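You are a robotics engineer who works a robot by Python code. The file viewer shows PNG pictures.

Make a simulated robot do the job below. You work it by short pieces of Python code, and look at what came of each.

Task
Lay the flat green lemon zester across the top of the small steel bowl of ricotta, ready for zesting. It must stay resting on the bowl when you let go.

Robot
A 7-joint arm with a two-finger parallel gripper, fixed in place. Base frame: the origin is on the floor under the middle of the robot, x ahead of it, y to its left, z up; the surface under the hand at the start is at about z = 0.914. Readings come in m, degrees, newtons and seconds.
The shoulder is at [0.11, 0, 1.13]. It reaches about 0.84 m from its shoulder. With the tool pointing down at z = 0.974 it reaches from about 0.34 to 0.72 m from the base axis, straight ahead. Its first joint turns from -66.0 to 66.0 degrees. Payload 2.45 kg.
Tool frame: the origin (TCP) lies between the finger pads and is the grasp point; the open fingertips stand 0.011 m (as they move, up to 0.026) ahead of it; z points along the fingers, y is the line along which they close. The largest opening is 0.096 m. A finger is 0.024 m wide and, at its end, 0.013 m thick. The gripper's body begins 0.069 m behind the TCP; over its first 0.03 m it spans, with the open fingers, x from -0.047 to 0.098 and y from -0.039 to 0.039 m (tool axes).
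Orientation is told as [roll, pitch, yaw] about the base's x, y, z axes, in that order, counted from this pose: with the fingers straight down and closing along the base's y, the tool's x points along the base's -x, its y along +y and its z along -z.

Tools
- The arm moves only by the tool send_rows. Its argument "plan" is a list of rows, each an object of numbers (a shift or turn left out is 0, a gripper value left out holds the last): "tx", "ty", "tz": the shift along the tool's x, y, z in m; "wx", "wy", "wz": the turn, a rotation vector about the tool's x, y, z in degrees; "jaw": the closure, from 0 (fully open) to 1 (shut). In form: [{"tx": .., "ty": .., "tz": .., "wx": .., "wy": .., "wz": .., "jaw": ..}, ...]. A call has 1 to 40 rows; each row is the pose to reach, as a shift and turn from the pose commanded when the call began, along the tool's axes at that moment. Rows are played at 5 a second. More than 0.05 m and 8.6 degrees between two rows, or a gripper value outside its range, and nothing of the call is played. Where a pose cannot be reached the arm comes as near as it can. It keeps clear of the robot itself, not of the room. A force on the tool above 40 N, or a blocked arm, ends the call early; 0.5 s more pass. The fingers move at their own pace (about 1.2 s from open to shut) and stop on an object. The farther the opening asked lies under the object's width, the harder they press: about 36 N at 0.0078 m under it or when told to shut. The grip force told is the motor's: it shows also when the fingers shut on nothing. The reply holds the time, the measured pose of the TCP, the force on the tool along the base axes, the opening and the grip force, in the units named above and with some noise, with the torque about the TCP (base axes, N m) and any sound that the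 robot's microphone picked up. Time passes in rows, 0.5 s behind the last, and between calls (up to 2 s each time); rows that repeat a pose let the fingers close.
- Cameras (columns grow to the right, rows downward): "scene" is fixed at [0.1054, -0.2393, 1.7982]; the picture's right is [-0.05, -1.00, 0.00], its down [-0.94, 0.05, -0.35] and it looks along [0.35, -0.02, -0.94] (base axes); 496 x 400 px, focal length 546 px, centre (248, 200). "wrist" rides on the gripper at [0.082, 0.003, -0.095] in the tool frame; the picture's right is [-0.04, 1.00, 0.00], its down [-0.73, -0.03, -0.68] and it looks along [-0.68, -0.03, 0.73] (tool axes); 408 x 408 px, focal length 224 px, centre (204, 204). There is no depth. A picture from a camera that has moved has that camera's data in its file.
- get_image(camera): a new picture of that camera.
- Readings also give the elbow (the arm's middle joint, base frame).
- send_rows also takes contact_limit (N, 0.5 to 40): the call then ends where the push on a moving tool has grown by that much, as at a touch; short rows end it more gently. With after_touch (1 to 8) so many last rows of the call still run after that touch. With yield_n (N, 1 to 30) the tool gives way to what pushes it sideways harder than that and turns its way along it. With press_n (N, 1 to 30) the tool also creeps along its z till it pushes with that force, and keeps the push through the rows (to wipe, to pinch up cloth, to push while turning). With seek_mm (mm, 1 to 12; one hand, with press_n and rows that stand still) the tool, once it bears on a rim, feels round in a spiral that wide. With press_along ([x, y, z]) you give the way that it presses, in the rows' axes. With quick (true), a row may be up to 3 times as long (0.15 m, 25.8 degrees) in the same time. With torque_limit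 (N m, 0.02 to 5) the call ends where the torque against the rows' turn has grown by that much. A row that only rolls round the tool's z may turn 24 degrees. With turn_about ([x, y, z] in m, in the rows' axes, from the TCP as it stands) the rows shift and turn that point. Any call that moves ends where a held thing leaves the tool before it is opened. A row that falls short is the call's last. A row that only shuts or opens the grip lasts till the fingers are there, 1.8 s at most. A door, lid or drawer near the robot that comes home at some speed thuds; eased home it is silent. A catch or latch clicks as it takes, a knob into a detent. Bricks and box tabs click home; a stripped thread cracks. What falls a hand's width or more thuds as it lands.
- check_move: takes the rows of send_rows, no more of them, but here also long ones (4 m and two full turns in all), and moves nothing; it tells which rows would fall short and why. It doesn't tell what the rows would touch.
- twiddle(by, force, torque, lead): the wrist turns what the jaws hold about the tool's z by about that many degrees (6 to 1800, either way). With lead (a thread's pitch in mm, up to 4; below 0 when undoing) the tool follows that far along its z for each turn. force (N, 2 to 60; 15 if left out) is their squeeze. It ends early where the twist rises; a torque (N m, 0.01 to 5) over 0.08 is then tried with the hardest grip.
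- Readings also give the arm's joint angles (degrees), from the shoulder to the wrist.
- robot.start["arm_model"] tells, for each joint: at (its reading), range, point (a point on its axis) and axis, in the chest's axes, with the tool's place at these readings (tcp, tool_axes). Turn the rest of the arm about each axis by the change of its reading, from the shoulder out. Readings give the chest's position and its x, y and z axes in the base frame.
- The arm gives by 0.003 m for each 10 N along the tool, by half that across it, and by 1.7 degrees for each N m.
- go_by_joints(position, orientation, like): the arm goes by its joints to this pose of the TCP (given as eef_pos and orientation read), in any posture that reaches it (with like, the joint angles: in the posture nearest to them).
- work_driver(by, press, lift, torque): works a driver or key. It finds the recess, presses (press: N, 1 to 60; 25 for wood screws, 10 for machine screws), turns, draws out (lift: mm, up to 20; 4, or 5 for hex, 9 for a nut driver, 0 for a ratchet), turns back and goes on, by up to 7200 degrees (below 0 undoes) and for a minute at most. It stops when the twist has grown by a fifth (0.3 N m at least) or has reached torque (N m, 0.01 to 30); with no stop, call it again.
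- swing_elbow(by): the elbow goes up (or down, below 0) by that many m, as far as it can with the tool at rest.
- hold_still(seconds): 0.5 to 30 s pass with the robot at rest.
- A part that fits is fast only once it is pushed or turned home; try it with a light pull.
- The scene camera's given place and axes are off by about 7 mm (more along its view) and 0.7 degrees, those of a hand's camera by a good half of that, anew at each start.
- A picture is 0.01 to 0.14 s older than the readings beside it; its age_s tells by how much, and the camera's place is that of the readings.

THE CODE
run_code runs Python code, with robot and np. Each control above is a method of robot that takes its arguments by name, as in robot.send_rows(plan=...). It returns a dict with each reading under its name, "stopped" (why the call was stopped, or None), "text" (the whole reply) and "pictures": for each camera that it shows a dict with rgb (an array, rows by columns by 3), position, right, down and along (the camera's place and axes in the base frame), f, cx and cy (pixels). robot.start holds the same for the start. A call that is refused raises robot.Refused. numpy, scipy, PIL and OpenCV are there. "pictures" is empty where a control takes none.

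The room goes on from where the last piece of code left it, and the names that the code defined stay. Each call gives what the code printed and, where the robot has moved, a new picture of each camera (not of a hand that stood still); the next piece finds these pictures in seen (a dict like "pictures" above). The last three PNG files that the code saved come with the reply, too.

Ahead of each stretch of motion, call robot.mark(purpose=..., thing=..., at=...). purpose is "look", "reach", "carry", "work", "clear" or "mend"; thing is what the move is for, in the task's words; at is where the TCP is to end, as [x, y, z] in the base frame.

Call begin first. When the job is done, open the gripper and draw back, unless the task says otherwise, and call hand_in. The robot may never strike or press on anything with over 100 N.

Request:
begin()

```text
The code runs in /workdir/runs/start0.
t: 0.0
eef_pos: [0.4274, -0.1594, 1.1502]
orientation: [0.0, 0.0, 0.0]
contact_force: [0.6, -0.7, 0.0]
torque: [0.04, -0.01, 0.03]
opening: 0.0961
grasp_force: 0.0
joint angles: [25.5, 7.0, -1.4, 103.7, 0.2, 69.3, -27.0]
elbow: [0.17, -0.0293, 1.4466]
chest position: [0.1101, -0.0008, 1.1295]
chest axes: [[1.0, 0.0, 0.0], [0.0, 1.0, 0.0], [0.0, 0.0, 1.0]]
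at 0 s; pictures: scene, wrist
```

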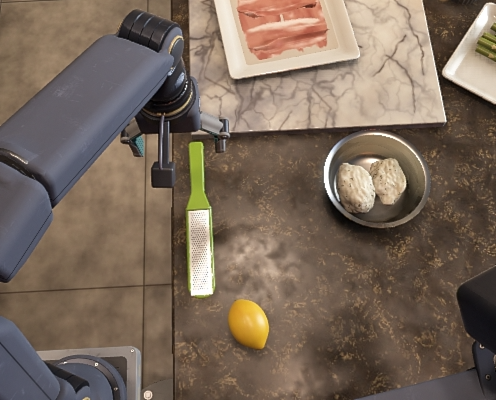

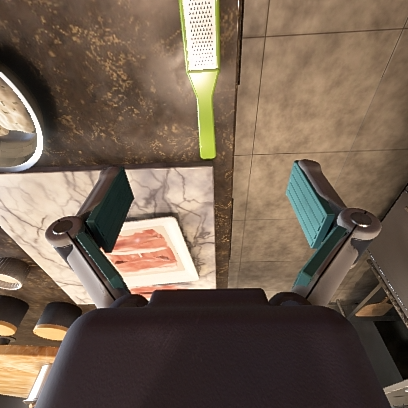

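```python
from PIL import Image
import cv2
print({k:v for k,v in robot.start.items() if k not in('pictures',)})
P=robot.start['pictures']
for c in P:
    print(c,{k:v for k,v in P[c].items() if k!='rgb'})
def crop(p,box,s,name):
    im=Image.fromarray(np.asarray(p['rgb']).astype(np.uint8)).crop(box)
    im.resize((im.width*s,im.height*s),Image.BICUBIC).save(name)
crop(P['scene'],(160,120,280,320),6,'a.png')
crop(P['scene'],(310,115,450,245),7,'b.png')
crop(P['wrist'],(0,0,260,200),4,'c.png')
```

```text
{'stopped': None, 'text': 't: 0.0\neef_pos: [0.4274, -0.1594, 1.1502]\norientation: [0.0, 0.0, 0.0]\ncontact_force: [0.6, -0.7, 0.0]\ntorque: [0.04, -0.01, 0.03]\nopening: 0.0961\ngrasp_force: 0.0\njoint angles: [25.5, 7.0, -1.4, 103.7, 0.2, 69.3, -27.0]\nelbow: [0.17, -0.0293, 1.4466]\nchest position: [0.1101, -0.0008, 1.1295]\nchest axes: [[1.0, 0.0, 0.0], [0.0, 1.0, 0.0], [0.0, 0.0, 1.0]]', 't': 0.0, 'eef_pos': [0.4274, -0.1594, 1.1502], 'orientation': [0.0, 0.0, 0.0], 'contact_force': [0.6, -0.7, 0.0], 'torque': [0.04, -0.01, 0.03], 'opening': 0.0961, 'grasp_force': 0.0, 'joint angles': [25.5, 7.0, -1.4, 103.7, 0.2, 69.3, -27.0], 'elbow': [0.17, -0.0293, 1.4466], 'chest position': [0.1101, -0.0008, 1.1295], 'chest axes': [[1.0, 0.0, 0.0], [0.0, 1.0, 0.0], [0.0, 0.0, 1.0]], 'arm_model': {'at': [25.48, 6.98, -1.44, 103.73, 0.18, 69.3, -26.97], 'range': [[-64.0, 64.0], [-84.0, 118.0], [-147.0, 147.0], [2.0, 147.0], [-164.0, 164.0], [-115.0, 115.0], [-172.0, 172.0]], 'point': [[0.0, 0.0, -0.116], [0.0, 0.0, 0.0], [0.0106, -0.0051, 0.096], [0.06, -0.0293, 0.3166], [0.1481, -0.0741, 0.309], [0.3168, -0.16, 0.2374], [0.3168, -0.16, 0.1724]], 'axis': [[0.0, 0.0, -1.0], [0.4302, 0.9027, 0.0], [0.1097, -0.0523, 0.9926], [0.4526, 0.8917, -0.0031], [0.8336, -0.4243, -0.3535], [0.4536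, 0.8912, -0.0001], [-0.0001, 0.0, -1.0]], 'slides': [False, False, False, False, False, False, False], 'tcp': [0.3168, -0.16, 0.0208], 'tool_axes': [[-1.0, 0.0001, 0.0001], [0.0001, 1.0, 0.0], [-0.0001, 0.0, -1.0]]}}
scene {'position': array([ 0.1054, -0.2393,  1.7982]), 'right': array([-0.0485, -0.9988,  0.    ]), 'down': array([-0.9367,  0.0455, -0.3473]), 'along': array([ 0.3469, -0.0168, -0.9378]), 'f': 546.3, 'cx': 248.0, 'cy': 200.0, 'age_s': 0.051}
wrist {'position': array([ 0.3441, -0.1551,  1.2453]), 'right': array([0.0404, 0.9992, 0.0017]), 'down': array([ 0.7343, -0.0309,  0.678 ]), 'along': array([ 0.6775, -0.0262, -0.735 ]), 'f': 223.6, 'cx': 204.0, 'cy': 204.0, 'age_s': 0.054}
at 0 s; pictures: a.png, b.png, c.png
```

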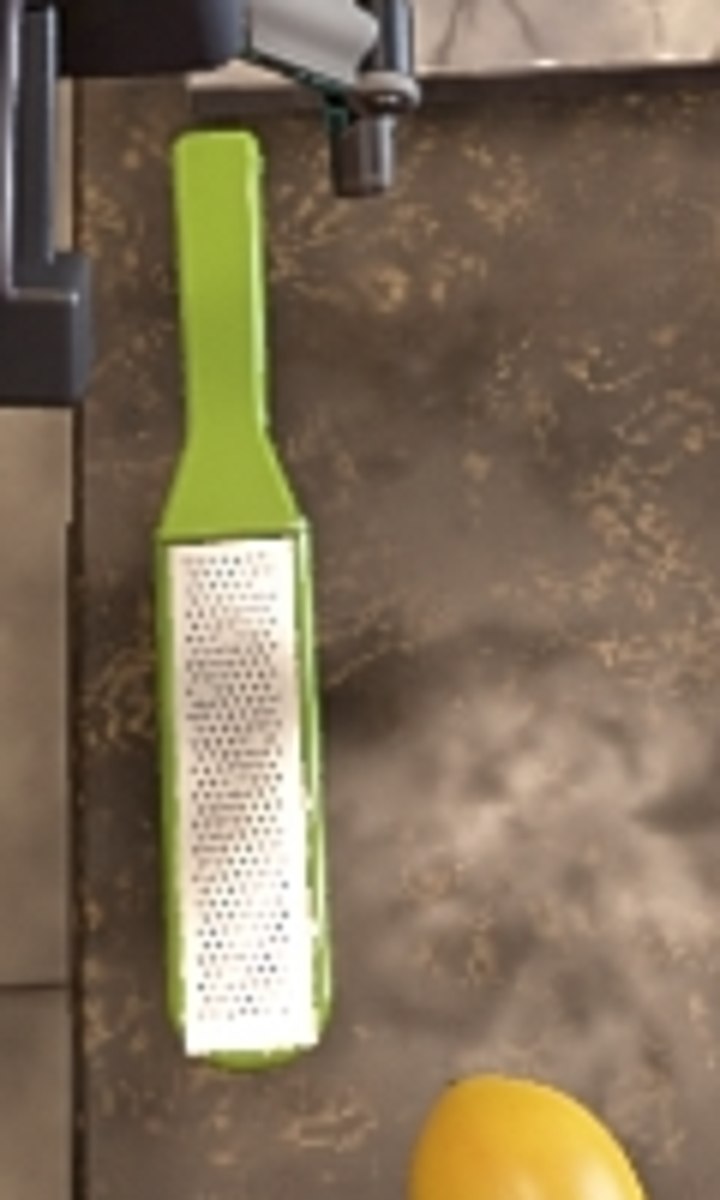

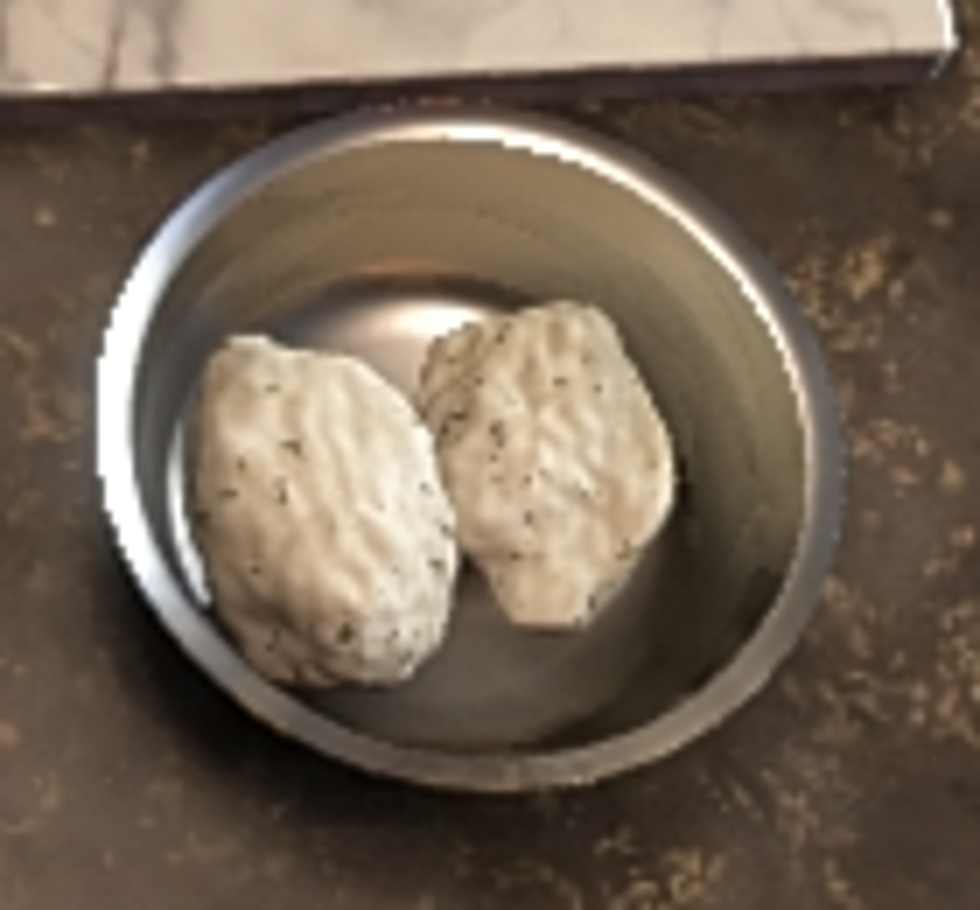

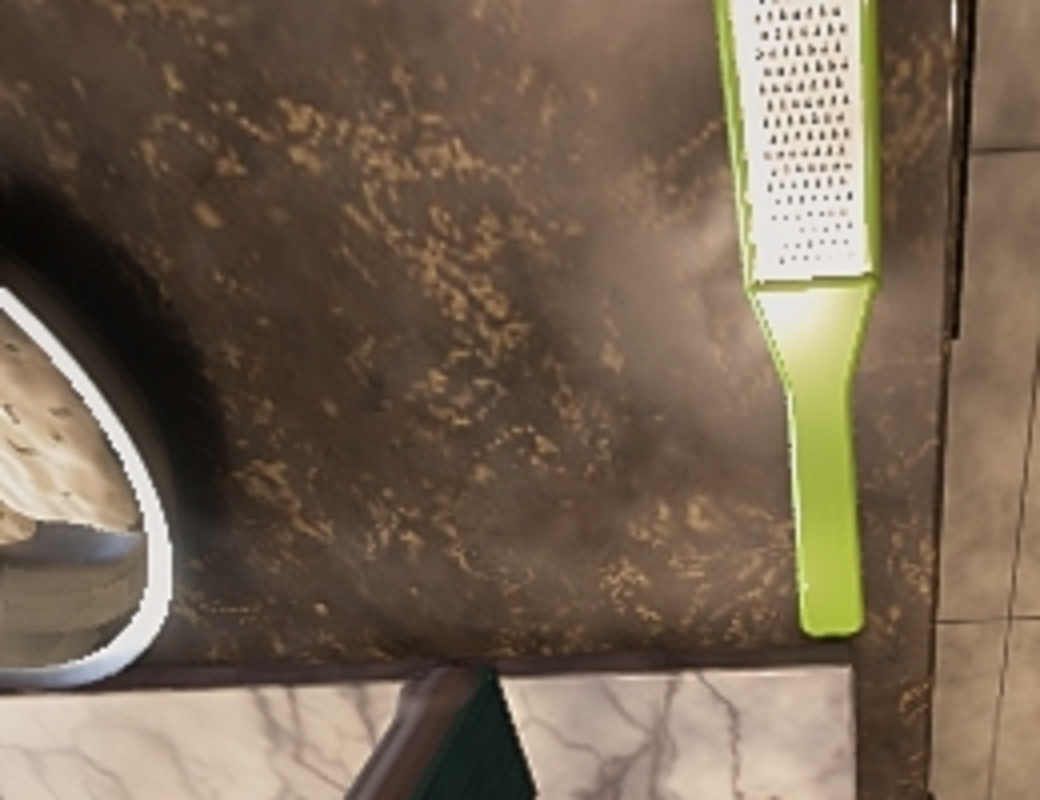

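```python
def ray(p,u,v):
    d=np.array(p['along'])+np.array(p['right'])*(u-p['cx'])/p['f']+np.array(p['down'])*(v-p['cy'])/p['f']
    return np.array(p['position']),d/np.linalg.norm(d)
def onz(p,u,v,z):
    o,d=ray(p,u,v); return o+d*(z-o[2])/d[2]
def proj(p,X):
    r=np.asarray(X)-np.array(p['position']); z=r@p['along']
    return np.stack([p['cx']+p['f']*(r@p['right'])/z,p['cy']+p['f']*(r@p['down'])/z],-1)
def tri(*obs):
    A=np.zeros((3,3));b=np.zeros(3);rs=[]
    for p,u,v in obs:
        o,d=ray(p,u,v);M=np.eye(3)-np.outer(d,d);A+=M;b+=M@o;rs.append((o,M))
    X=np.linalg.solve(A,b)
    return X.round(4),[round(float(np.linalg.norm(M@(X-o))),4) for o,M in rs]
S=P['scene'];W=P['wrist']
sa=lambda x,y:(S,160+x/6,120+y/6)
wc=lambda x,y:(W,x/4,y/4)
sb=lambda x,y:(S,310+x/7,115+y/7)
print('handle end',tri(sa(217,131),wc(832,637)))
print('blade corner +y',tri(sa(167,545),wc(864,274)))
print('blade corner -y',tri(sa(293,540),wc(757,280)))
print('neck',tri(sa(226,435),wc(820,385)))
print('board corner',tri(sa(188,85),wc(851,665)))
for n,q in dict(hend=sa(217,131),hl=sa(175,150),hr=sa(262,150),nl=sa(186,430),nr=sa(268,425),bl=sa(158,535),br=sa(310,530),el=sa(168,1010),er=sa(333,1005),tip=sa(255,1074)).items():
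    print(n,onz(*q,0.925).round(4))
for n,q in dict(hend=wc(832,637),hl=wc(863,620),hr=wc(800,620),nl=wc(852,390),nr=wc(788,390),bl=wc(880,280),br=wc(746,288),el=wc(879,0),er=wc(712,0)).items():
    print(n,onz(*q,0.925).round(4))
rimS=[sb(*a) for a in [(97,420),(110,310),(165,220),(260,145),(440,103),(600,130),(720,205),(810,330),(846,480),(820,610),(740,715),(620,778),(500,792),(380,775),(260,715),(160,620),(110,520)]]
rimW=[wc(*a) for a in [(5,288),(70,352),(125,430),(160,500),(172,570),(160,630),(110,672),(50,688)]]
from scipy.optimize import least_squares
def res(x,pts):
    return [np.linalg.norm(onz(*q,x[2])[:2]-x[:2])-x[3] for q in pts]
r=least_squares(res,[.44,-.46,.97,.08],args=(rimS+rimW,));print(r.x,r.fun.round(4))
for z in (.95,.96,.97,.98,.99):
    r=least_squares(lambda x:res([x[0],x[1],z,x[2]],rimS),[.44,-.46,.08]);print(z,r.x)
```

```text
handle end (array([ 0.5867, -0.1589,  0.843 ]), [0.0037, 0.0037])
blade corner +y (array([ 0.4119, -0.1472,  0.9246]), [0.0055, 0.0055])
blade corner -y (array([ 0.4196, -0.1819,  0.8967]), [0.0057, 0.0057])
neck (array([ 0.462 , -0.1615,  0.8732]), [0.0058, 0.0058])
board corner (array([ 0.5984, -0.15  ,  0.8525]), [0.0039, 0.0039])
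hend [ 0.5428 -0.1684  0.925 ]
hl [ 0.5372 -0.1559  0.925 ]
hr [ 0.5359 -0.1816  0.925 ]
nl [ 0.4484 -0.1581  0.925 ]
nr [ 0.4488 -0.1815  0.925 ]
bl [ 0.4169 -0.1498  0.925 ]
br [ 0.4163 -0.1927  0.925 ]
el [ 0.2818 -0.1512  0.925 ]
er [ 0.281  -0.1954  0.925 ]
tip [ 0.2635 -0.1742  0.925 ]
hend [ 0.5395 -0.1559  0.925 ]
hl [ 0.5322 -0.1431  0.925 ]
hr [ 0.5311 -0.1686  0.925 ]
nl [ 0.4438 -0.1464  0.925 ]
nr [ 0.4429 -0.168   0.925 ]
bl [ 0.4116 -0.1372  0.925 ]
br [ 0.412  -0.1794  0.925 ]
el [ 0.3466 -0.138   0.925 ]
er [ 0.3448 -0.1821  0.925 ]
[ 0.45062302 -0.47506666  0.94393551  0.09044932] [-0.0002  0.0018  0.0016  0.0015  0.0009  0.002   0.0015 -0.0002 -0.0003
  0.0002  0.0002 -0.0005 -0.0015 -0.0011 -0.0012 -0.0001  0.0002  0.0028
  0.0022  0.0002 -0.0005 -0.002  -0.0021 -0.0032 -0.0025]
0.95 [ 0.44944569 -0.47339522  0.09017498]
0.96 [ 0.44538951 -0.47063531  0.08911185]
0.97 [ 0.44133332 -0.46787541  0.08804872]
0.98 [ 0.43727713 -0.4651155   0.08698558]
0.99 [ 0.43322095 -0.4623556   0.08592245]
at 0 s; pictures: none, as the robot has not moved
```

```python
crop(S,(0,0,496,400),3,'a.png')
crop(W,(0,0,408,408),3,'b.png')
for z in (.914,1.0,1.1,1.2,1.3):
    print(z,onz(S,458,290,z).round(3),onz(S,496,268,z).round(3),onz(S,360,398,z).round(3))
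tcp=np.array(robot.start['eef_pos'])
for s in(-1,1):
    for dx in(-.012,.012):
        print(s,dx,proj(W,tcp+[dx,s*.048,-.011]).round(1),proj(S,tcp+[dx,s*.048,-.011]).round(1))
print(robot.check_move(plan=[dict(tx=.03,ty=0,tz=.21),dict(tx=.03,ty=0,tz=.08),dict(tx=-.035,ty=-.30,tz=.08),dict(tx=-.035,ty=-.30,tz=.16)])['text'])
```

```text
0.914 [ 0.26  -0.589  0.914] [ 0.293 -0.658  0.914] [ 0.103 -0.41   0.914]
1.0 [ 0.245 -0.555  1.   ] [ 0.275 -0.617  1.   ] [ 0.103 -0.393  1.   ]
1.1 [ 0.227 -0.515  1.1  ] [ 0.254 -0.57   1.1  ] [ 0.104 -0.374  1.1  ]
1.2 [ 0.21  -0.476  1.2  ] [ 0.232 -0.523  1.2  ] [ 0.104 -0.355  1.2  ]
1.3 [ 0.192 -0.436  1.3  ] [ 0.211 -0.475  1.3  ] [ 0.104 -0.335  1.3  ]
-1 -0.012 [117.2 172.5] [212.7 154.7]
-1 0.012 [128.5 203.5] [212.2 138.5]
1 -0.012 [286.8 166.6] [140.2 157.9]
1 0.012 [278.8 198.8] [140.5 141.6]
every row is in reach
at 0 s; pictures: scene, wrist, a.png, b.png
```

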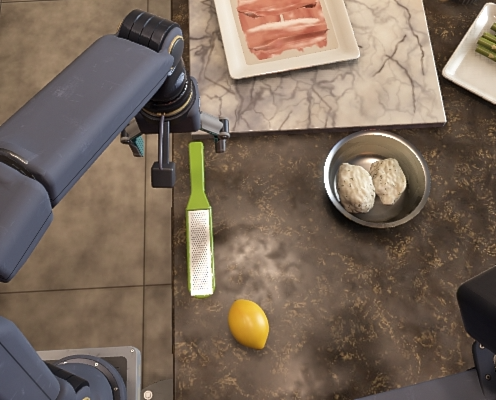

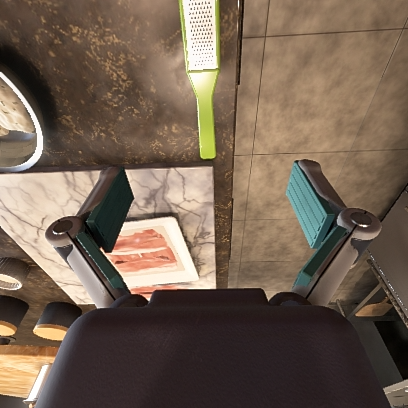

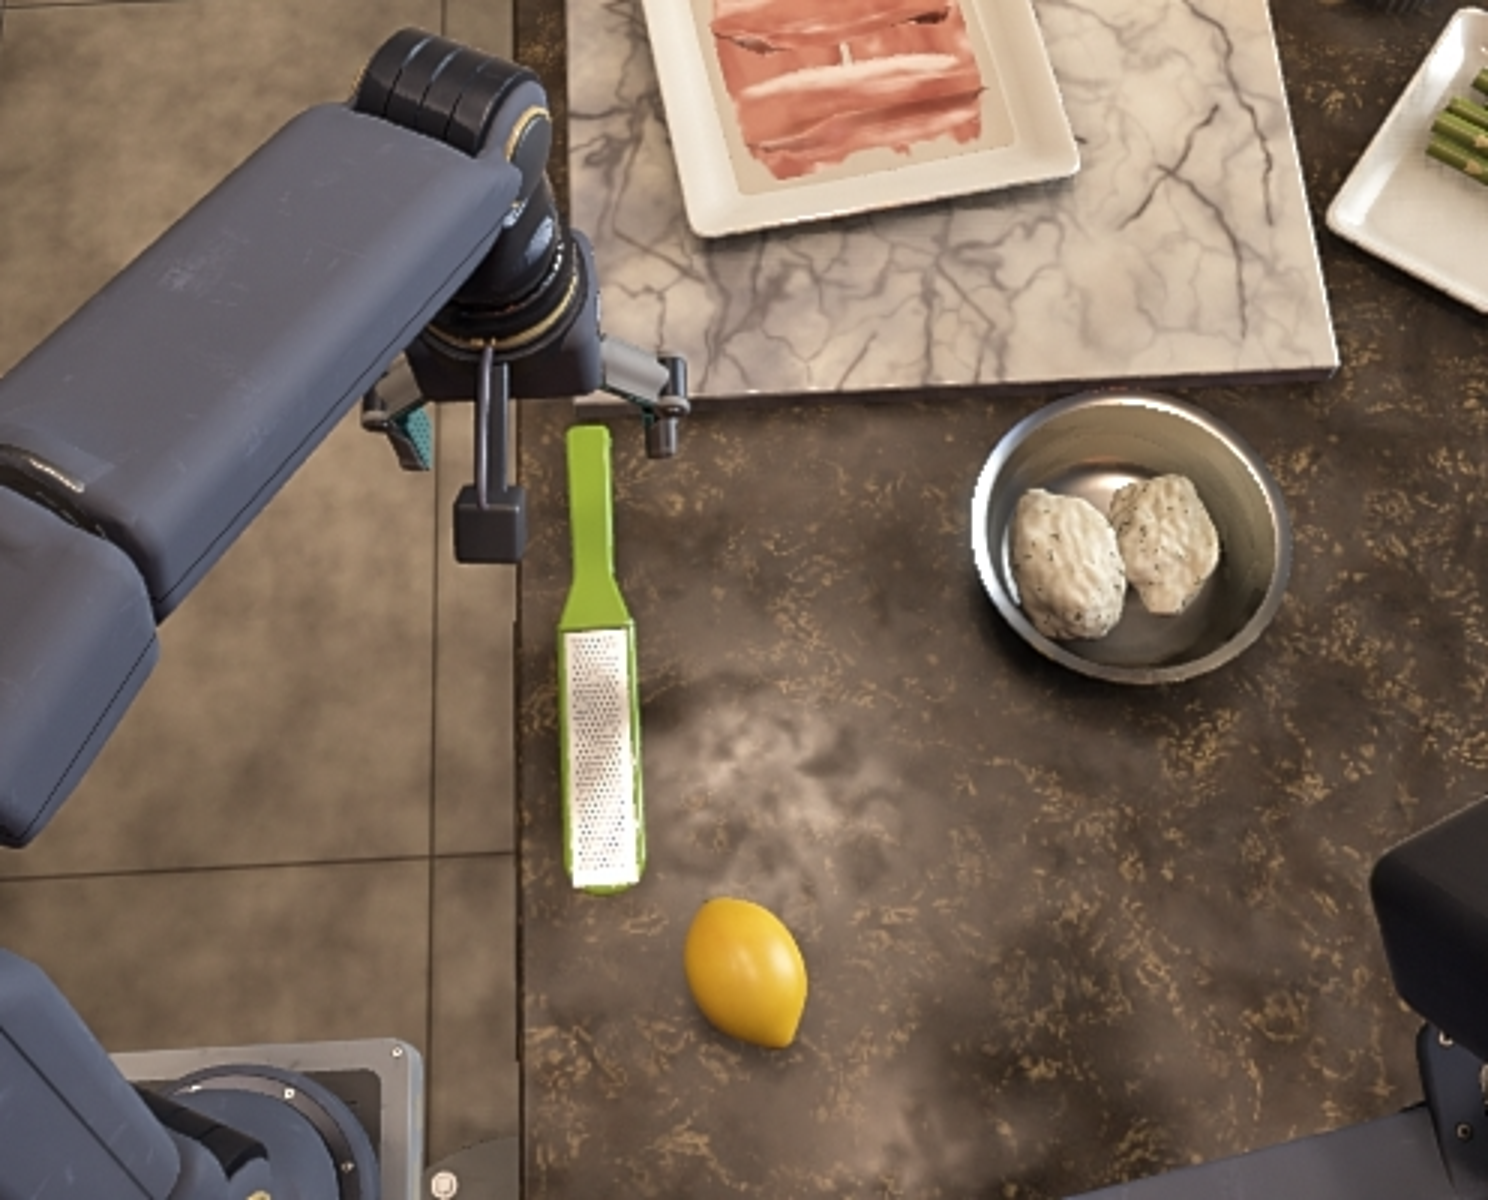

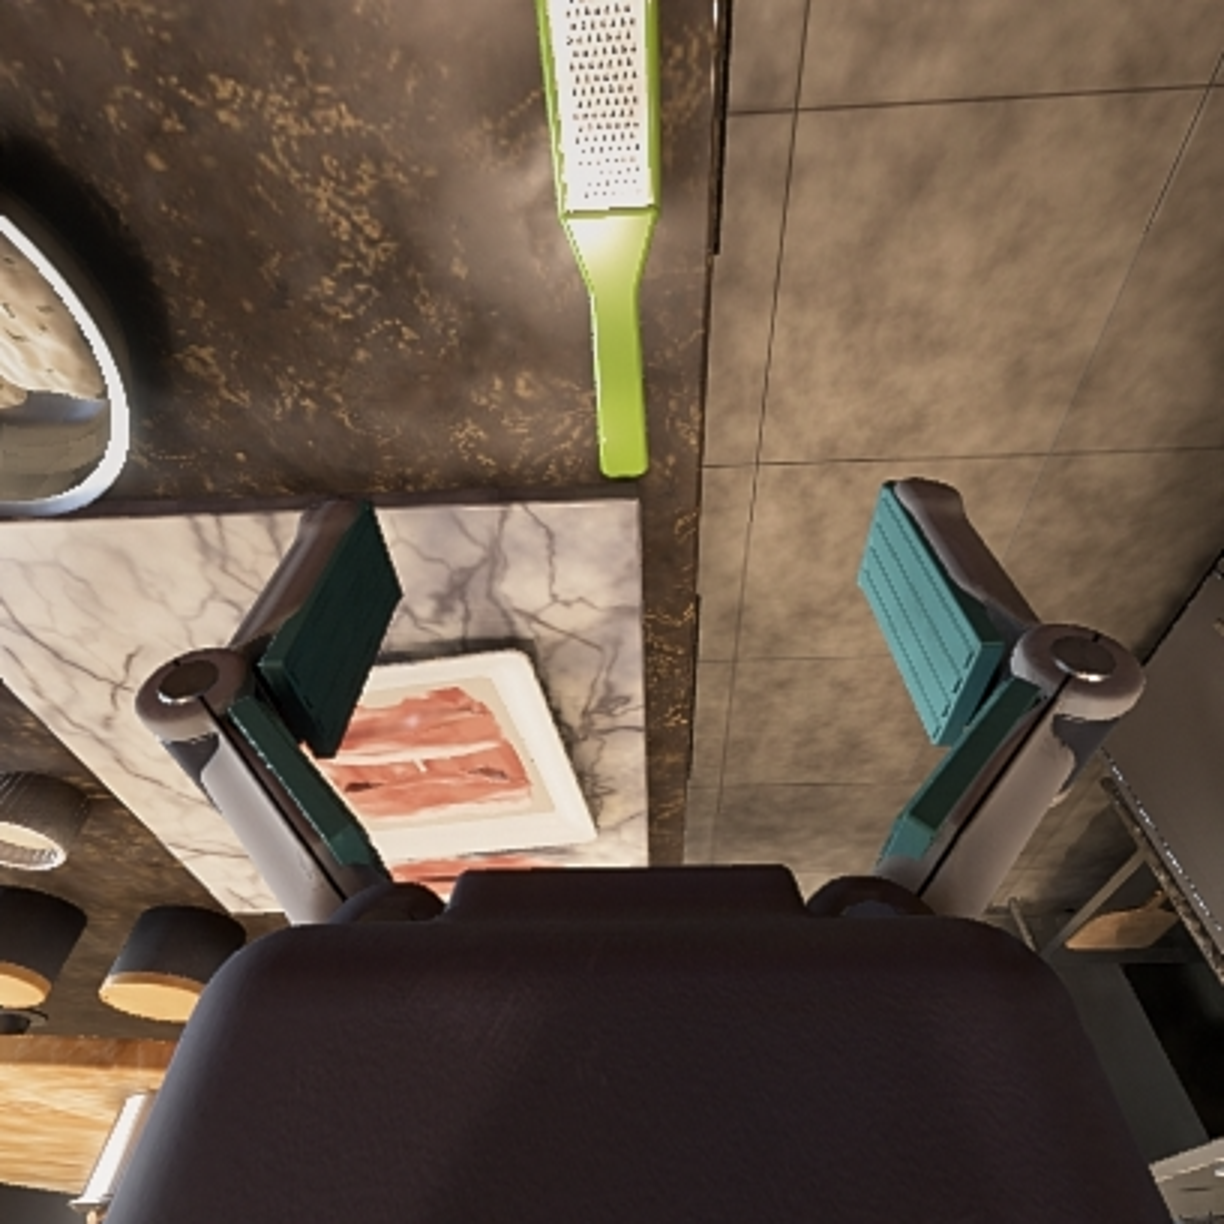

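```python
from scipy.spatial.transform import Rotation as Rot
R0=np.diag([-1.,1,-1])
def Rof(rpy): return Rot.from_euler('xyz',rpy,degrees=True).as_matrix()@R0
cmd=dict(p=np.array(robot.start['eef_pos']),R=Rof([0,0,0]),jaw=0.)
def row(p,R,jaw=None):
    t=cmd['R'].T@(np.asarray(p)-cmd['p']); w=Rot.from_matrix(cmd['R'].T@R).as_rotvec(degrees=True)
    d=dict(tx=t[0],ty=t[1],tz=t[2],wx=w[0],wy=w[1],wz=w[2])
    if jaw is not None:d['jaw']=jaw
    return {k:float(v) for k,v in d.items()}
def line(p,rpy,n,jaw=None,ease=True,**kw):
    p=np.array(p,float);R=Rof(rpy);w=Rot.from_matrix(cmd['R'].T@R).as_rotvec()
    rows=[]
    for i in range(1,n+1):
        s=i/n
        if ease:s=s*s*(3-2*s)
        rows.append(row(cmd['p']+(p-cmd['p'])*s,cmd['R']@Rot.from_rotvec(w*s).as_matrix(),jaw))
    r=robot.send_rows(plan=rows,**kw)
    cmd.update(p=p,R=R)
    if jaw is not None:cmd['jaw']=jaw
    if r['stopped']:cmd.update(p=np.array(r['eef_pos']),R=Rof(r['orientation']))
    print(r['text']);return r
robot.mark(purpose='reach',thing='green lemon zester',at=[0.398,-0.165,0.941])
r1=line([0.398,-0.165,0.99],[0,0,1.1],9,jaw=0.32)
```

```text
t: 2.3
eef_pos: [0.3977, -0.1666, 0.9913]
orientation: [0.2, 0.2, 1.0]
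contact_force: [0.6, -0.6, 0.2]
torque: [-0.01, 0.02, -0.01]
opening: 0.0649
grasp_force: 0.1
joint angles: [27.8, 18.6, -2.4, 124.0, 1.4, 37.6, -32.2]
elbow: [0.2216, -0.0612, 1.4262]
joints allow a turn about the tool's z of: [260.0, -160.0]
chest position: [0.1101, -0.0008, 1.1295]
chest axes: [[1.0, 0.0, 0.0], [0.0, 1.0, 0.0], [0.0, 0.0, 1.0]]
at 2 s; pictures: scene, wrist
```

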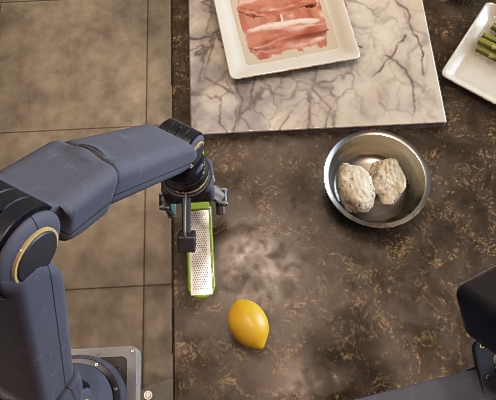

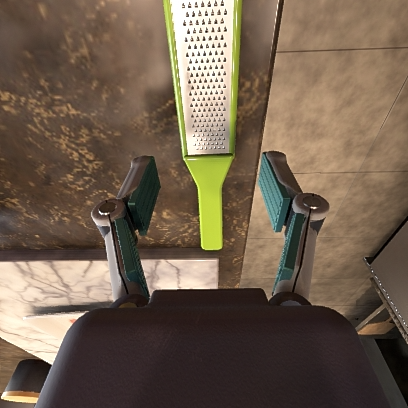

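```python
W1=seen['wrist'];S1=seen['scene']
print({k:v for k,v in W1.items() if k!='rgb'})
crop(W1,(110,100,310,280),6,'a.png')
crop(W,(160,40,260,180),8,'b.png')
crop(S1,(150,160,250,310),7,'c.png')
```

```text
{'position': array([ 0.3149, -0.1626,  1.0857]), 'right': array([0.0225, 0.9997, 0.0011]), 'down': array([ 0.7347, -0.0174,  0.6782]), 'along': array([ 0.678 , -0.0144, -0.7349]), 'f': 223.6, 'cx': 204.0, 'cy': 204.0, 'age_s': 0.049}
at 2 s; pictures: a.png, b.png, c.png
```

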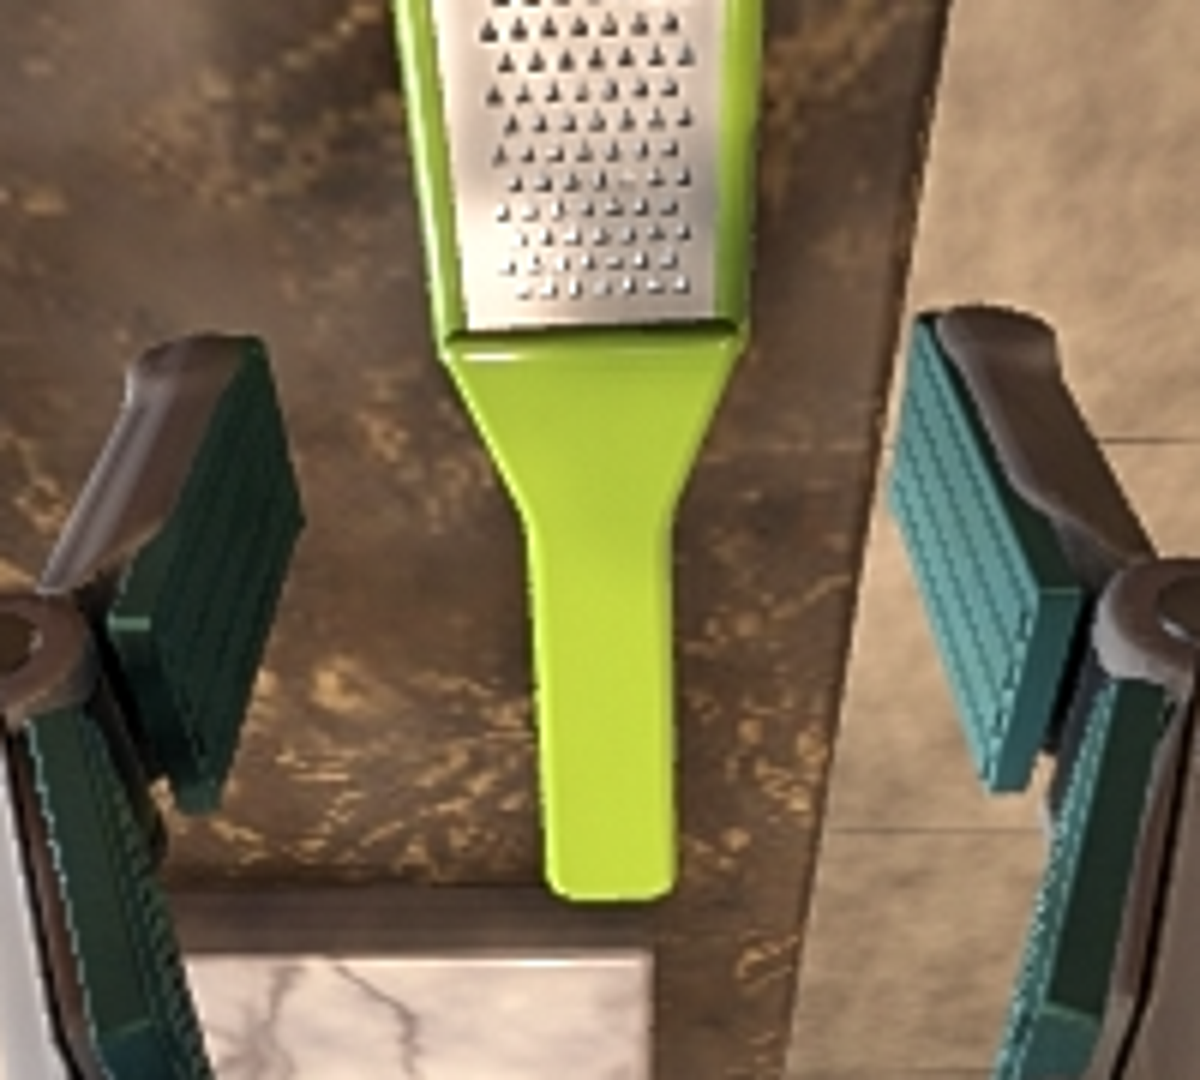

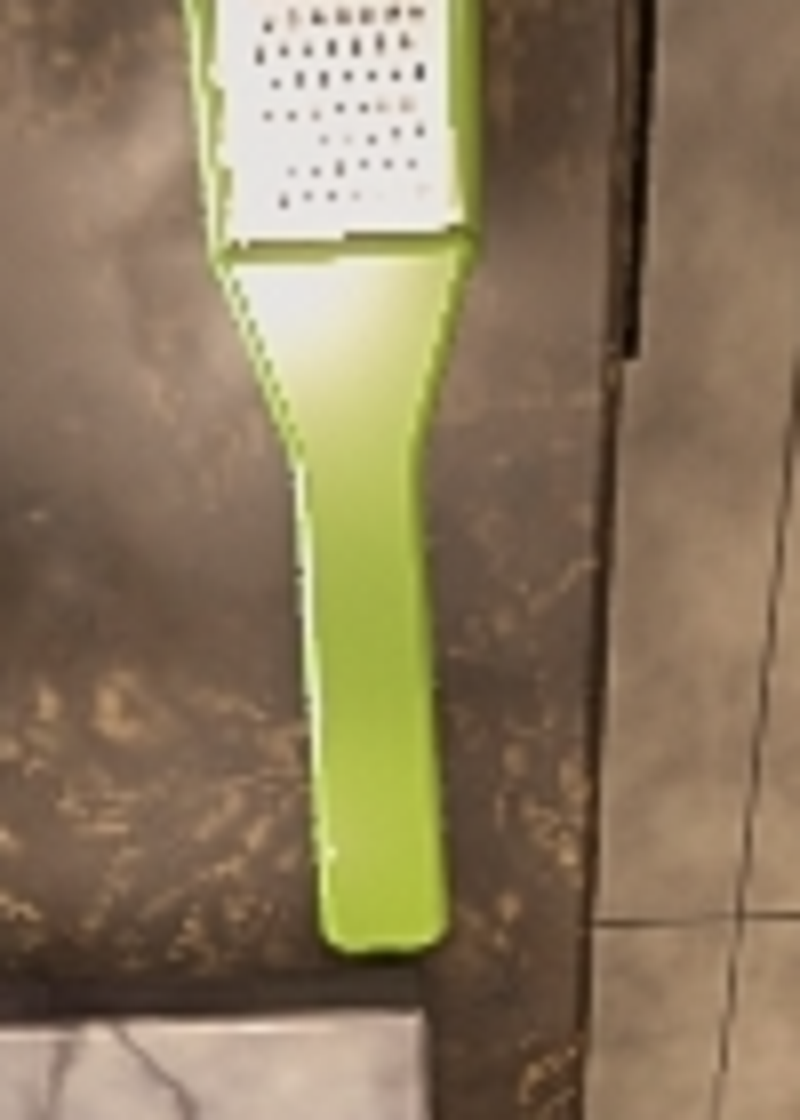

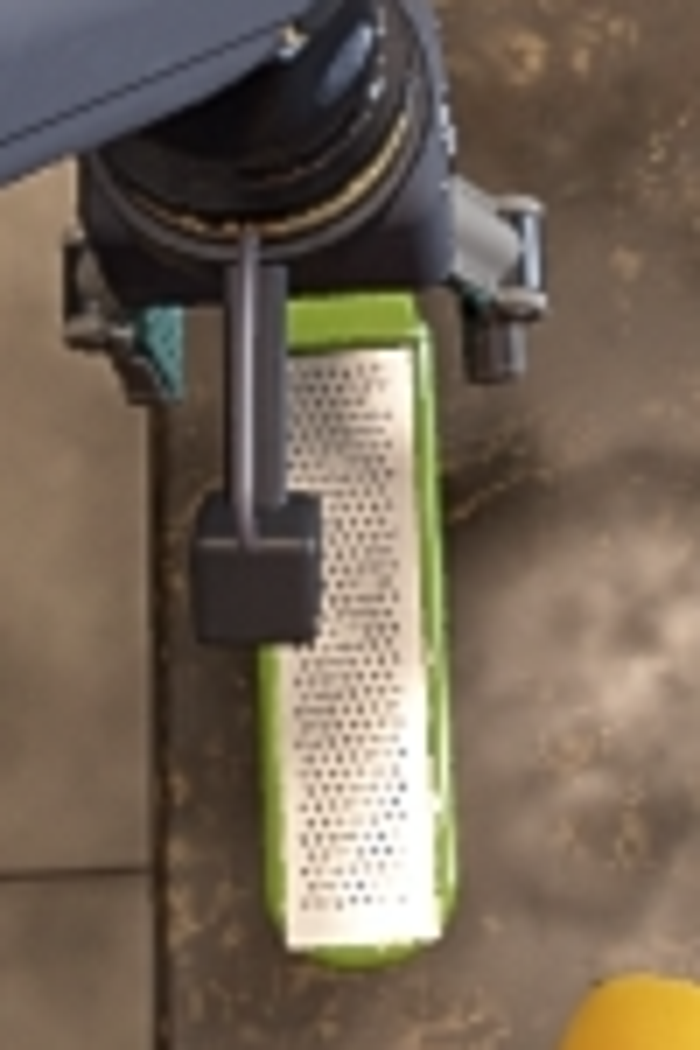

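```python
a1=lambda x,y:(W1,110+x/6,100+y/6)
b0=lambda x,y:(W,160+x/8,40+y/8)
print('blade -y',tri(a1(468,331),b0(233,241)))
print('blade +y',tri(a1(714,317),b0(452,230)))
print('hend',tri(a1(612,902),b0(388,951)))
print('board corner',tri(a1(654,951),b0(425,1012)))
print('counter spot',tri(a1(335,685),b0(117,703)))
print('counter spot2',tri(a1(750,845),b0(567,850)))
# counter height by photometric match
g0=cv2.cvtColor(W['rgb'],cv2.COLOR_RGB2GRAY).astype(np.float32);g1=cv2.cvtColor(W1['rgb'],cv2.COLOR_RGB2GRAY).astype(np.float32)
def ortho(p,g,z,xs,ys):
    X,Y=np.meshgrid(xs,ys,indexing='ij');uv=proj(p,np.stack([X,Y,np.full_like(X,z)],-1)).astype(np.float32)-.5
    return cv2.remap(g,uv[...,0],uv[...,1],cv2.INTER_LINEAR)
hp=lambda a:cv2.GaussianBlur(a,(0,0),1)-cv2.GaussianBlur(a,(0,0),5)
xs=np.arange(.35,.43,.001);ys=np.arange(-.30,-.235,.001)
for z in np.arange(.904,.926,.002):
    print(round(z,3),np.corrcoef(hp(ortho(W,g0,z,xs,ys)).ravel(),hp(ortho(W1,g1,z,xs,ys)).ravel())[0,1].round(3))
# finger pad corners, from the known opening
def pair(p,a,b,w,R):
    o,d1=ray(*a);_,d2=ray(*b)
    t=np.linalg.lstsq(np.stack([-d1,d2],1),R[:,1]*w,rcond=None)[0]
    return o+(d1*t[0]+d2*t[1])/2
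R1=Rof(r1['orientation'])
for a,b in [((262,340),(917,316)),((304,520),(889,496)),((150,620),(1040,590)),((215,808),(988,790))]:
    m=pair(W1,a1(*a),a1(*b),.0649,R1);print(m.round(4),(m-r1['eef_pos']).round(4))
for z in(.92,.925):
  print(z,[onz(*a1(*q),z).round(4) for q in [(432,320),(750,310),(390,0),(765,0)]],onz(W1,163,0,z).round(4),onz(W1,243,0,z).round(4))
```

```text
blade -y (array([ 0.4107, -0.177 ,  0.9217]), [0.0009, 0.0009])
blade +y (array([ 0.4119, -0.1423,  0.9169]), [0.0011, 0.0011])
hend (array([ 0.5385, -0.1564,  0.9257]), [0.0014, 0.0014])
board corner (array([ 0.5517, -0.1485,  0.9286]), [0.0008, 0.0008])
counter spot (array([ 0.4895, -0.2071,  0.9121]), [0.0013, 0.0013])
counter spot2 (array([ 0.5155, -0.126 ,  0.9297]), [0.0062, 0.0062])
0.904 0.025
0.906 0.132
0.908 0.277
0.91 0.451
0.912 0.566
0.914 0.564
0.916 0.43
0.918 0.249
0.92 0.103
0.922 0.008
0.924 -0.024
0.926 -0.034
[ 0.3835 -0.1617  0.9682] [-0.0142  0.0049 -0.0231]
[ 0.4064 -0.1611  0.9677] [ 0.0087  0.0055 -0.0236]
[ 0.3802 -0.162   1.0129] [-0.0175  0.0046  0.0216]
[ 0.4021 -0.1616  1.0129] [0.0044 0.005  0.0216]
0.92 [array([ 0.4099, -0.1829,  0.92  ]), array([ 0.4093, -0.1388,  0.92  ]), array([ 0.3675, -0.184 ,  0.92  ]), array([ 0.3685, -0.14  ,  0.92  ])] [ 0.3153 -0.1849  0.92  ] [ 0.3163 -0.1411  0.92  ]
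0.925 [array([ 0.407 , -0.1823,  0.925 ]), array([ 0.4065, -0.1395,  0.925 ]), array([ 0.3659, -0.1834,  0.925 ]), array([ 0.3669, -0.1406,  0.925 ])] [ 0.3153 -0.1842  0.925 ] [ 0.3163 -0.1417  0.925 ]
at 2 s; pictures: none, as the robot has not moved
```

```python
crop(W,(70,150,150,270),8,'a.png');crop(W,(270,150,350,270),8,'b.png')
w3=lambda x,y:(W,x/3,y/3)
for a,b in [((372,505),(885,485)),((402,595),(858,580)),((280,665),(980,642)),((333,755),(933,742))]:
    m=pair(W,w3(*a),w3(*b),.0961,R0);print((m-W['position']).round(4))
for a,b in [((262,340),(917,316)),((304,520),(889,496)),((150,620),(1040,590)),((215,808),(988,790))]:
    m=pair(W1,a1(*a),a1(*b),.0649,R1);print((m-W1['position']).round(4))
```

```text
[ 0.0691 -0.     -0.1072]
[ 0.0921 -0.0002 -0.1074]
[ 0.0666 -0.0008 -0.0638]
[ 0.089  -0.0007 -0.0641]
[ 0.0686  0.0009 -0.1175]
[ 0.0915  0.0015 -0.118 ]
[ 0.0653  0.0006 -0.0728]
[ 0.0872  0.001  -0.0728]
at 2 s; pictures: a.png, b.png
```

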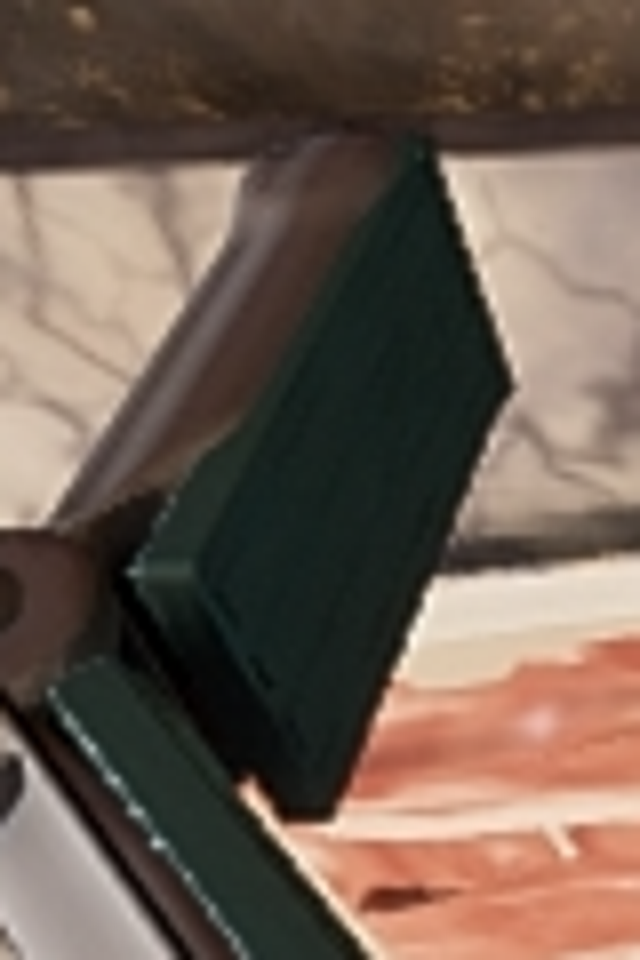

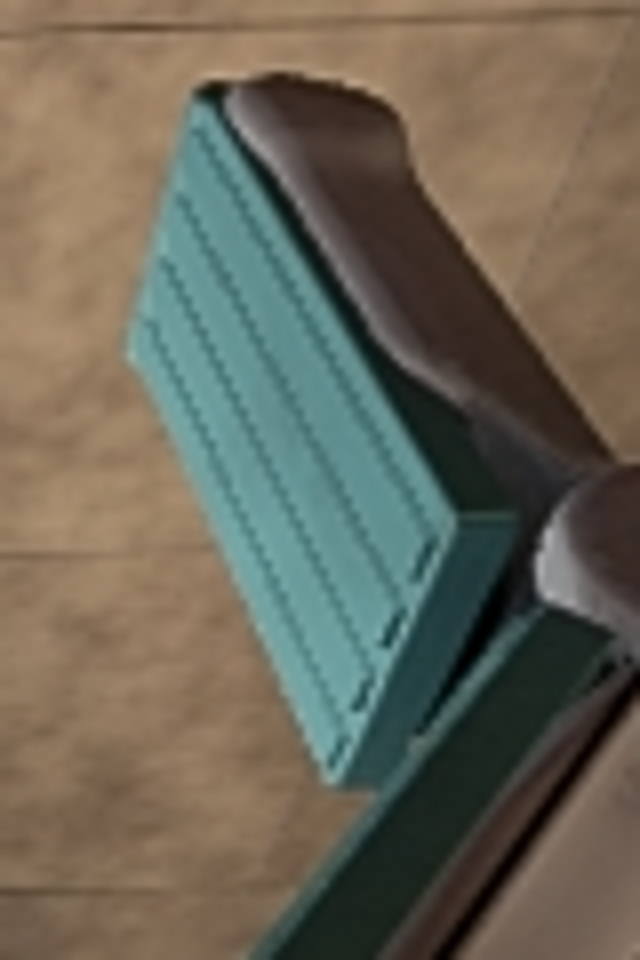

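```python
robot.mark(purpose='reach',thing='green lemon zester',at=[0.402,-0.165,0.9395])
r2=line([0.402,-0.165,0.9395],[0,0,1.2],7)
if not r2['stopped'] and abs(r2['contact_force'][2])<4:
    r3=line(cmd['p'],[0,0,1.2],1,jaw=0.64)
```

```text
t: 4.0
eef_pos: [0.4011, -0.1657, 0.9406]
orientation: [0.2, 0.2, 1.0]
contact_force: [0.7, -0.1, 0.3]
torque: [0.01, 0.0, 0.01]
opening: 0.0649
grasp_force: 0.0
joint angles: [27.9, 26.7, -2.0, 125.0, 1.9, 28.5, -32.4]
elbow: [0.2591, -0.0804, 1.4035]
joints allow a turn about the tool's z of: [260.0, -170.0]
chest position: [0.1101, -0.0008, 1.1295]
chest axes: [[1.0, 0.0, 0.0], [0.0, 1.0, 0.0], [0.0, 0.0, 1.0]]
t: 5.4
eef_pos: [0.401, -0.1657, 0.9405]
orientation: [0.1, 0.1, 1.1]
contact_force: [0.6, -0.5, -0.3]
mean force: [-0.05, -0.16, -0.23]
torque: [-0.03, -0.01, 0.0]
opening: 0.0437
grasp_force: 30.5
joint angles: [27.9, 26.7, -2.0, 125.0, 1.9, 28.5, -32.4]
elbow: [0.2591, -0.0804, 1.4035]
joints allow a turn about the tool's z of: [260.0, -170.0]
chest position: [0.1101, -0.0008, 1.1295]
chest axes: [[1.0, 0.0, 0.0], [0.0, 1.0, 0.0], [0.0, 0.0, 1.0]]
at 5 s; pictures: scene, wrist
```

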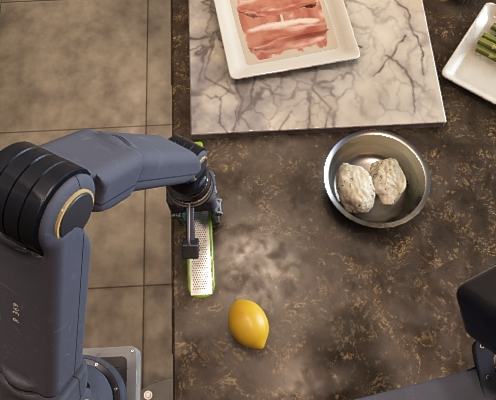

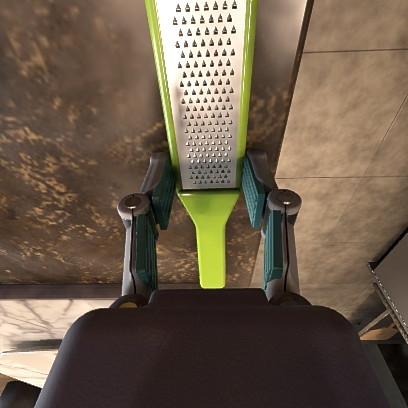

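```python
W2=seen['wrist'];S2=seen['scene']
def shift(p,d):
    q=dict(p);q['position']=np.array(p['position'])+d;return q
dW=np.array([.003,-.0045,.001]);dS=np.array([-.003,.006,0])
pts=[(shift(S,dS),u,v) for _,u,v in rimS]+[(shift(W,dW),u,v) for _,u,v in rimW]
r=least_squares(res,[.44,-.46,.97,.08],args=(pts,));print(r.x,r.fun.round(4))
crop(W2,(110,120,310,300),5,'a.png')
```

```text
[ 0.44119149 -0.46370864  0.96340877  0.0887642 ] [-0.0007  0.0008  0.0003 -0.0002 -0.0009  0.0003  0.0001 -0.001  -0.0005
  0.0006  0.001   0.0006 -0.0004 -0.0001 -0.0004  0.0002  0.0001 -0.0011
 -0.0001 -0.0004  0.0004  0.0003  0.0011  0.     -0.0001]
at 5 s; pictures: a.png
```

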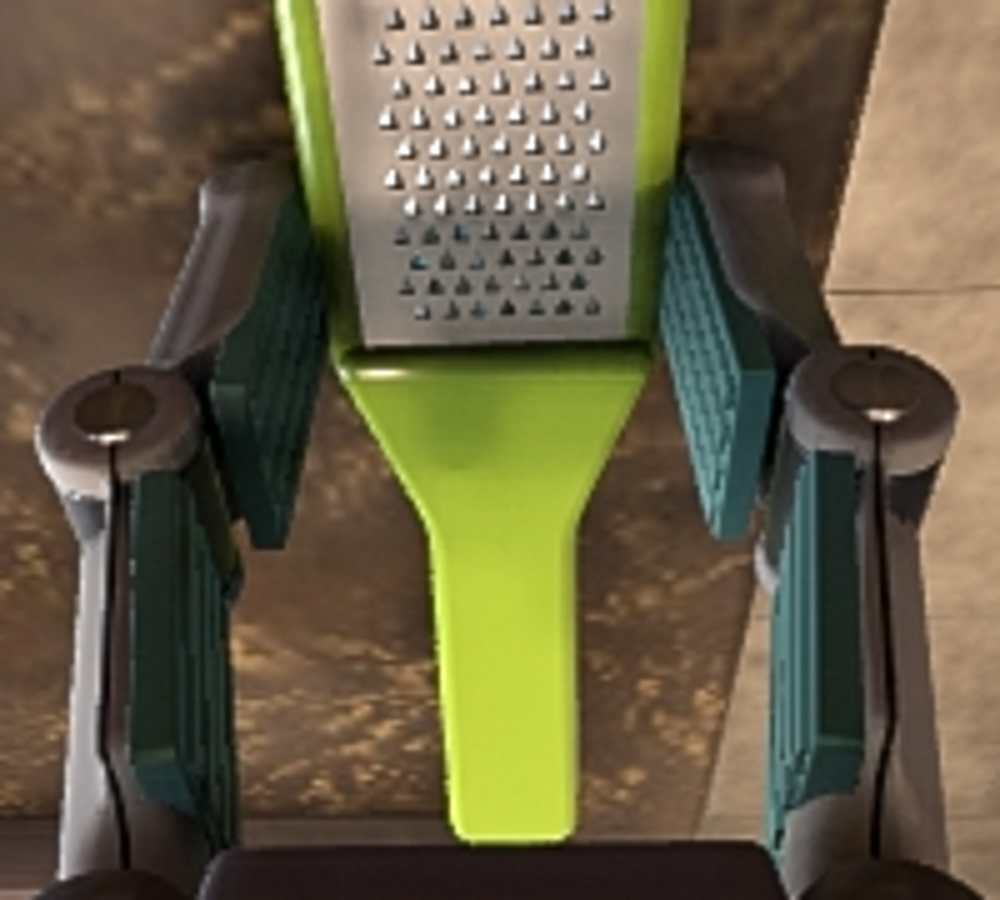

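```python
from math import comb
def curve(ctrl,rpy,n,jaw=None,dry=False,**kw):
    C=np.array([cmd['p']]+list(ctrl),float);k=len(C)-1
    t=np.linspace(0,1,400)[:,None];B=sum(comb(k,i)*t**i*(1-t)**(k-i)*C[i] for i in range(k+1))
    L=np.r_[0,np.cumsum(np.linalg.norm(np.diff(B,axis=0),axis=1))];L/=L[-1]
    R=Rof(rpy);w=Rot.from_matrix(cmd['R'].T@R).as_rotvec();rows=[];ps=[]
    for i in range(1,n+1):
        s=i/n;s=s*s*(3-2*s);p=np.array([np.interp(s,L,B[:,j]) for j in range(3)]);ps.append(p)
        rows.append(row(p,cmd['R']@Rot.from_rotvec(w*s).as_matrix(),jaw))
    if dry:return rows,np.array(ps)
    r=robot.send_rows(plan=rows,**kw);cmd.update(p=C[-1],R=R)
    if r['stopped']:cmd.update(p=np.array(r['eef_pos']),R=Rof(r['orientation']))
    print(r['text']);return r
ctrl=[[.402,-.165,1.04],[.402,-.165,1.07],[.44,-.30,1.06],[.454,-.463,1.04]]
rows,ps=curve(ctrl,[0,0,1.2],20,dry=True);print(ps.round(3))
ck=robot.check_move(plan=rows)['text'];print(ck)
if 'every row' in ck:
    robot.mark(purpose='carry',thing='green lemon zester',at=[.454,-.463,0.992])
    r4=curve(ctrl,[0,0,1.2],20)
```

```text
[[ 0.402 -0.165  0.942]
 [ 0.402 -0.165  0.95 ]
 [ 0.402 -0.165  0.963]
 [ 0.402 -0.166  0.98 ]
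 [ 0.403 -0.168  1.   ]
 [ 0.405 -0.175  1.022]
 [ 0.409 -0.192  1.04 ]
 [ 0.415 -0.217  1.05 ]
 [ 0.421 -0.244  1.054]
 [ 0.426 -0.272  1.056]
 [ 0.432 -0.301  1.055]
 [ 0.437 -0.329  1.054]
 [ 0.441 -0.355  1.052]
 [ 0.445 -0.38   1.049]
 [ 0.448 -0.403  1.047]
 [ 0.45  -0.423  1.045]
 [ 0.452 -0.44   1.043]
 [ 0.453 -0.452  1.041]
 [ 0.454 -0.46   1.04 ]
 [ 0.454 -0.463  1.04 ]]
every row is in reach
t: 9.9
eef_pos: [0.4541, -0.464, 1.0407]
orientation: [0.1, 0.2, 0.9]
contact_force: [0.5, -1.0, -0.4]
torque: [0.02, -0.01, 0.03]
opening: 0.0437
grasp_force: 30.4
joint angles: [51.2, 55.5, -5.7, 46.2, 4.8, 78.6, -56.5]
elbow: [0.2859, -0.2201, 1.2894]
joints allow a turn about the tool's z of: [240.0, -120.0]
chest position: [0.1101, -0.0008, 1.1295]
chest axes: [[1.0, 0.0, 0.0], [0.0, 1.0, 0.0], [0.0, 0.0, 1.0]]
at 10 s; pictures: scene, wrist
```

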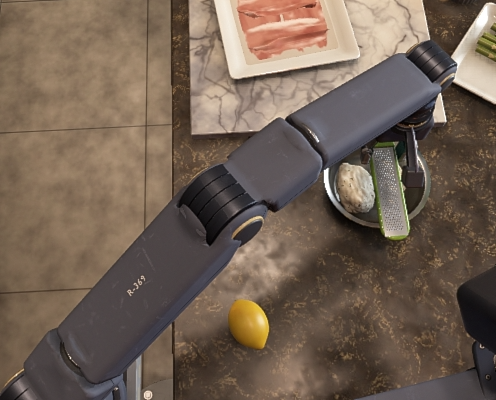

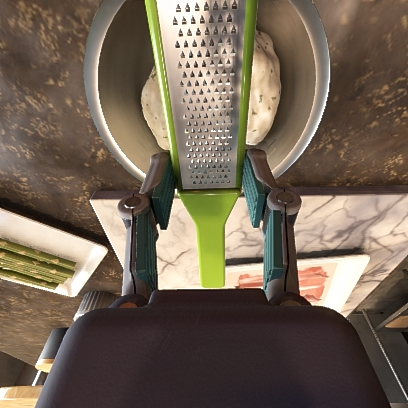

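```python
W3=seen['wrist'];S3=seen['scene']
crop(W3,(70,0,340,220),5,'a.png')
crop(S3,(310,115,450,255),7,'b.png')
```

```text
at 10 s; pictures: a.png, b.png
```

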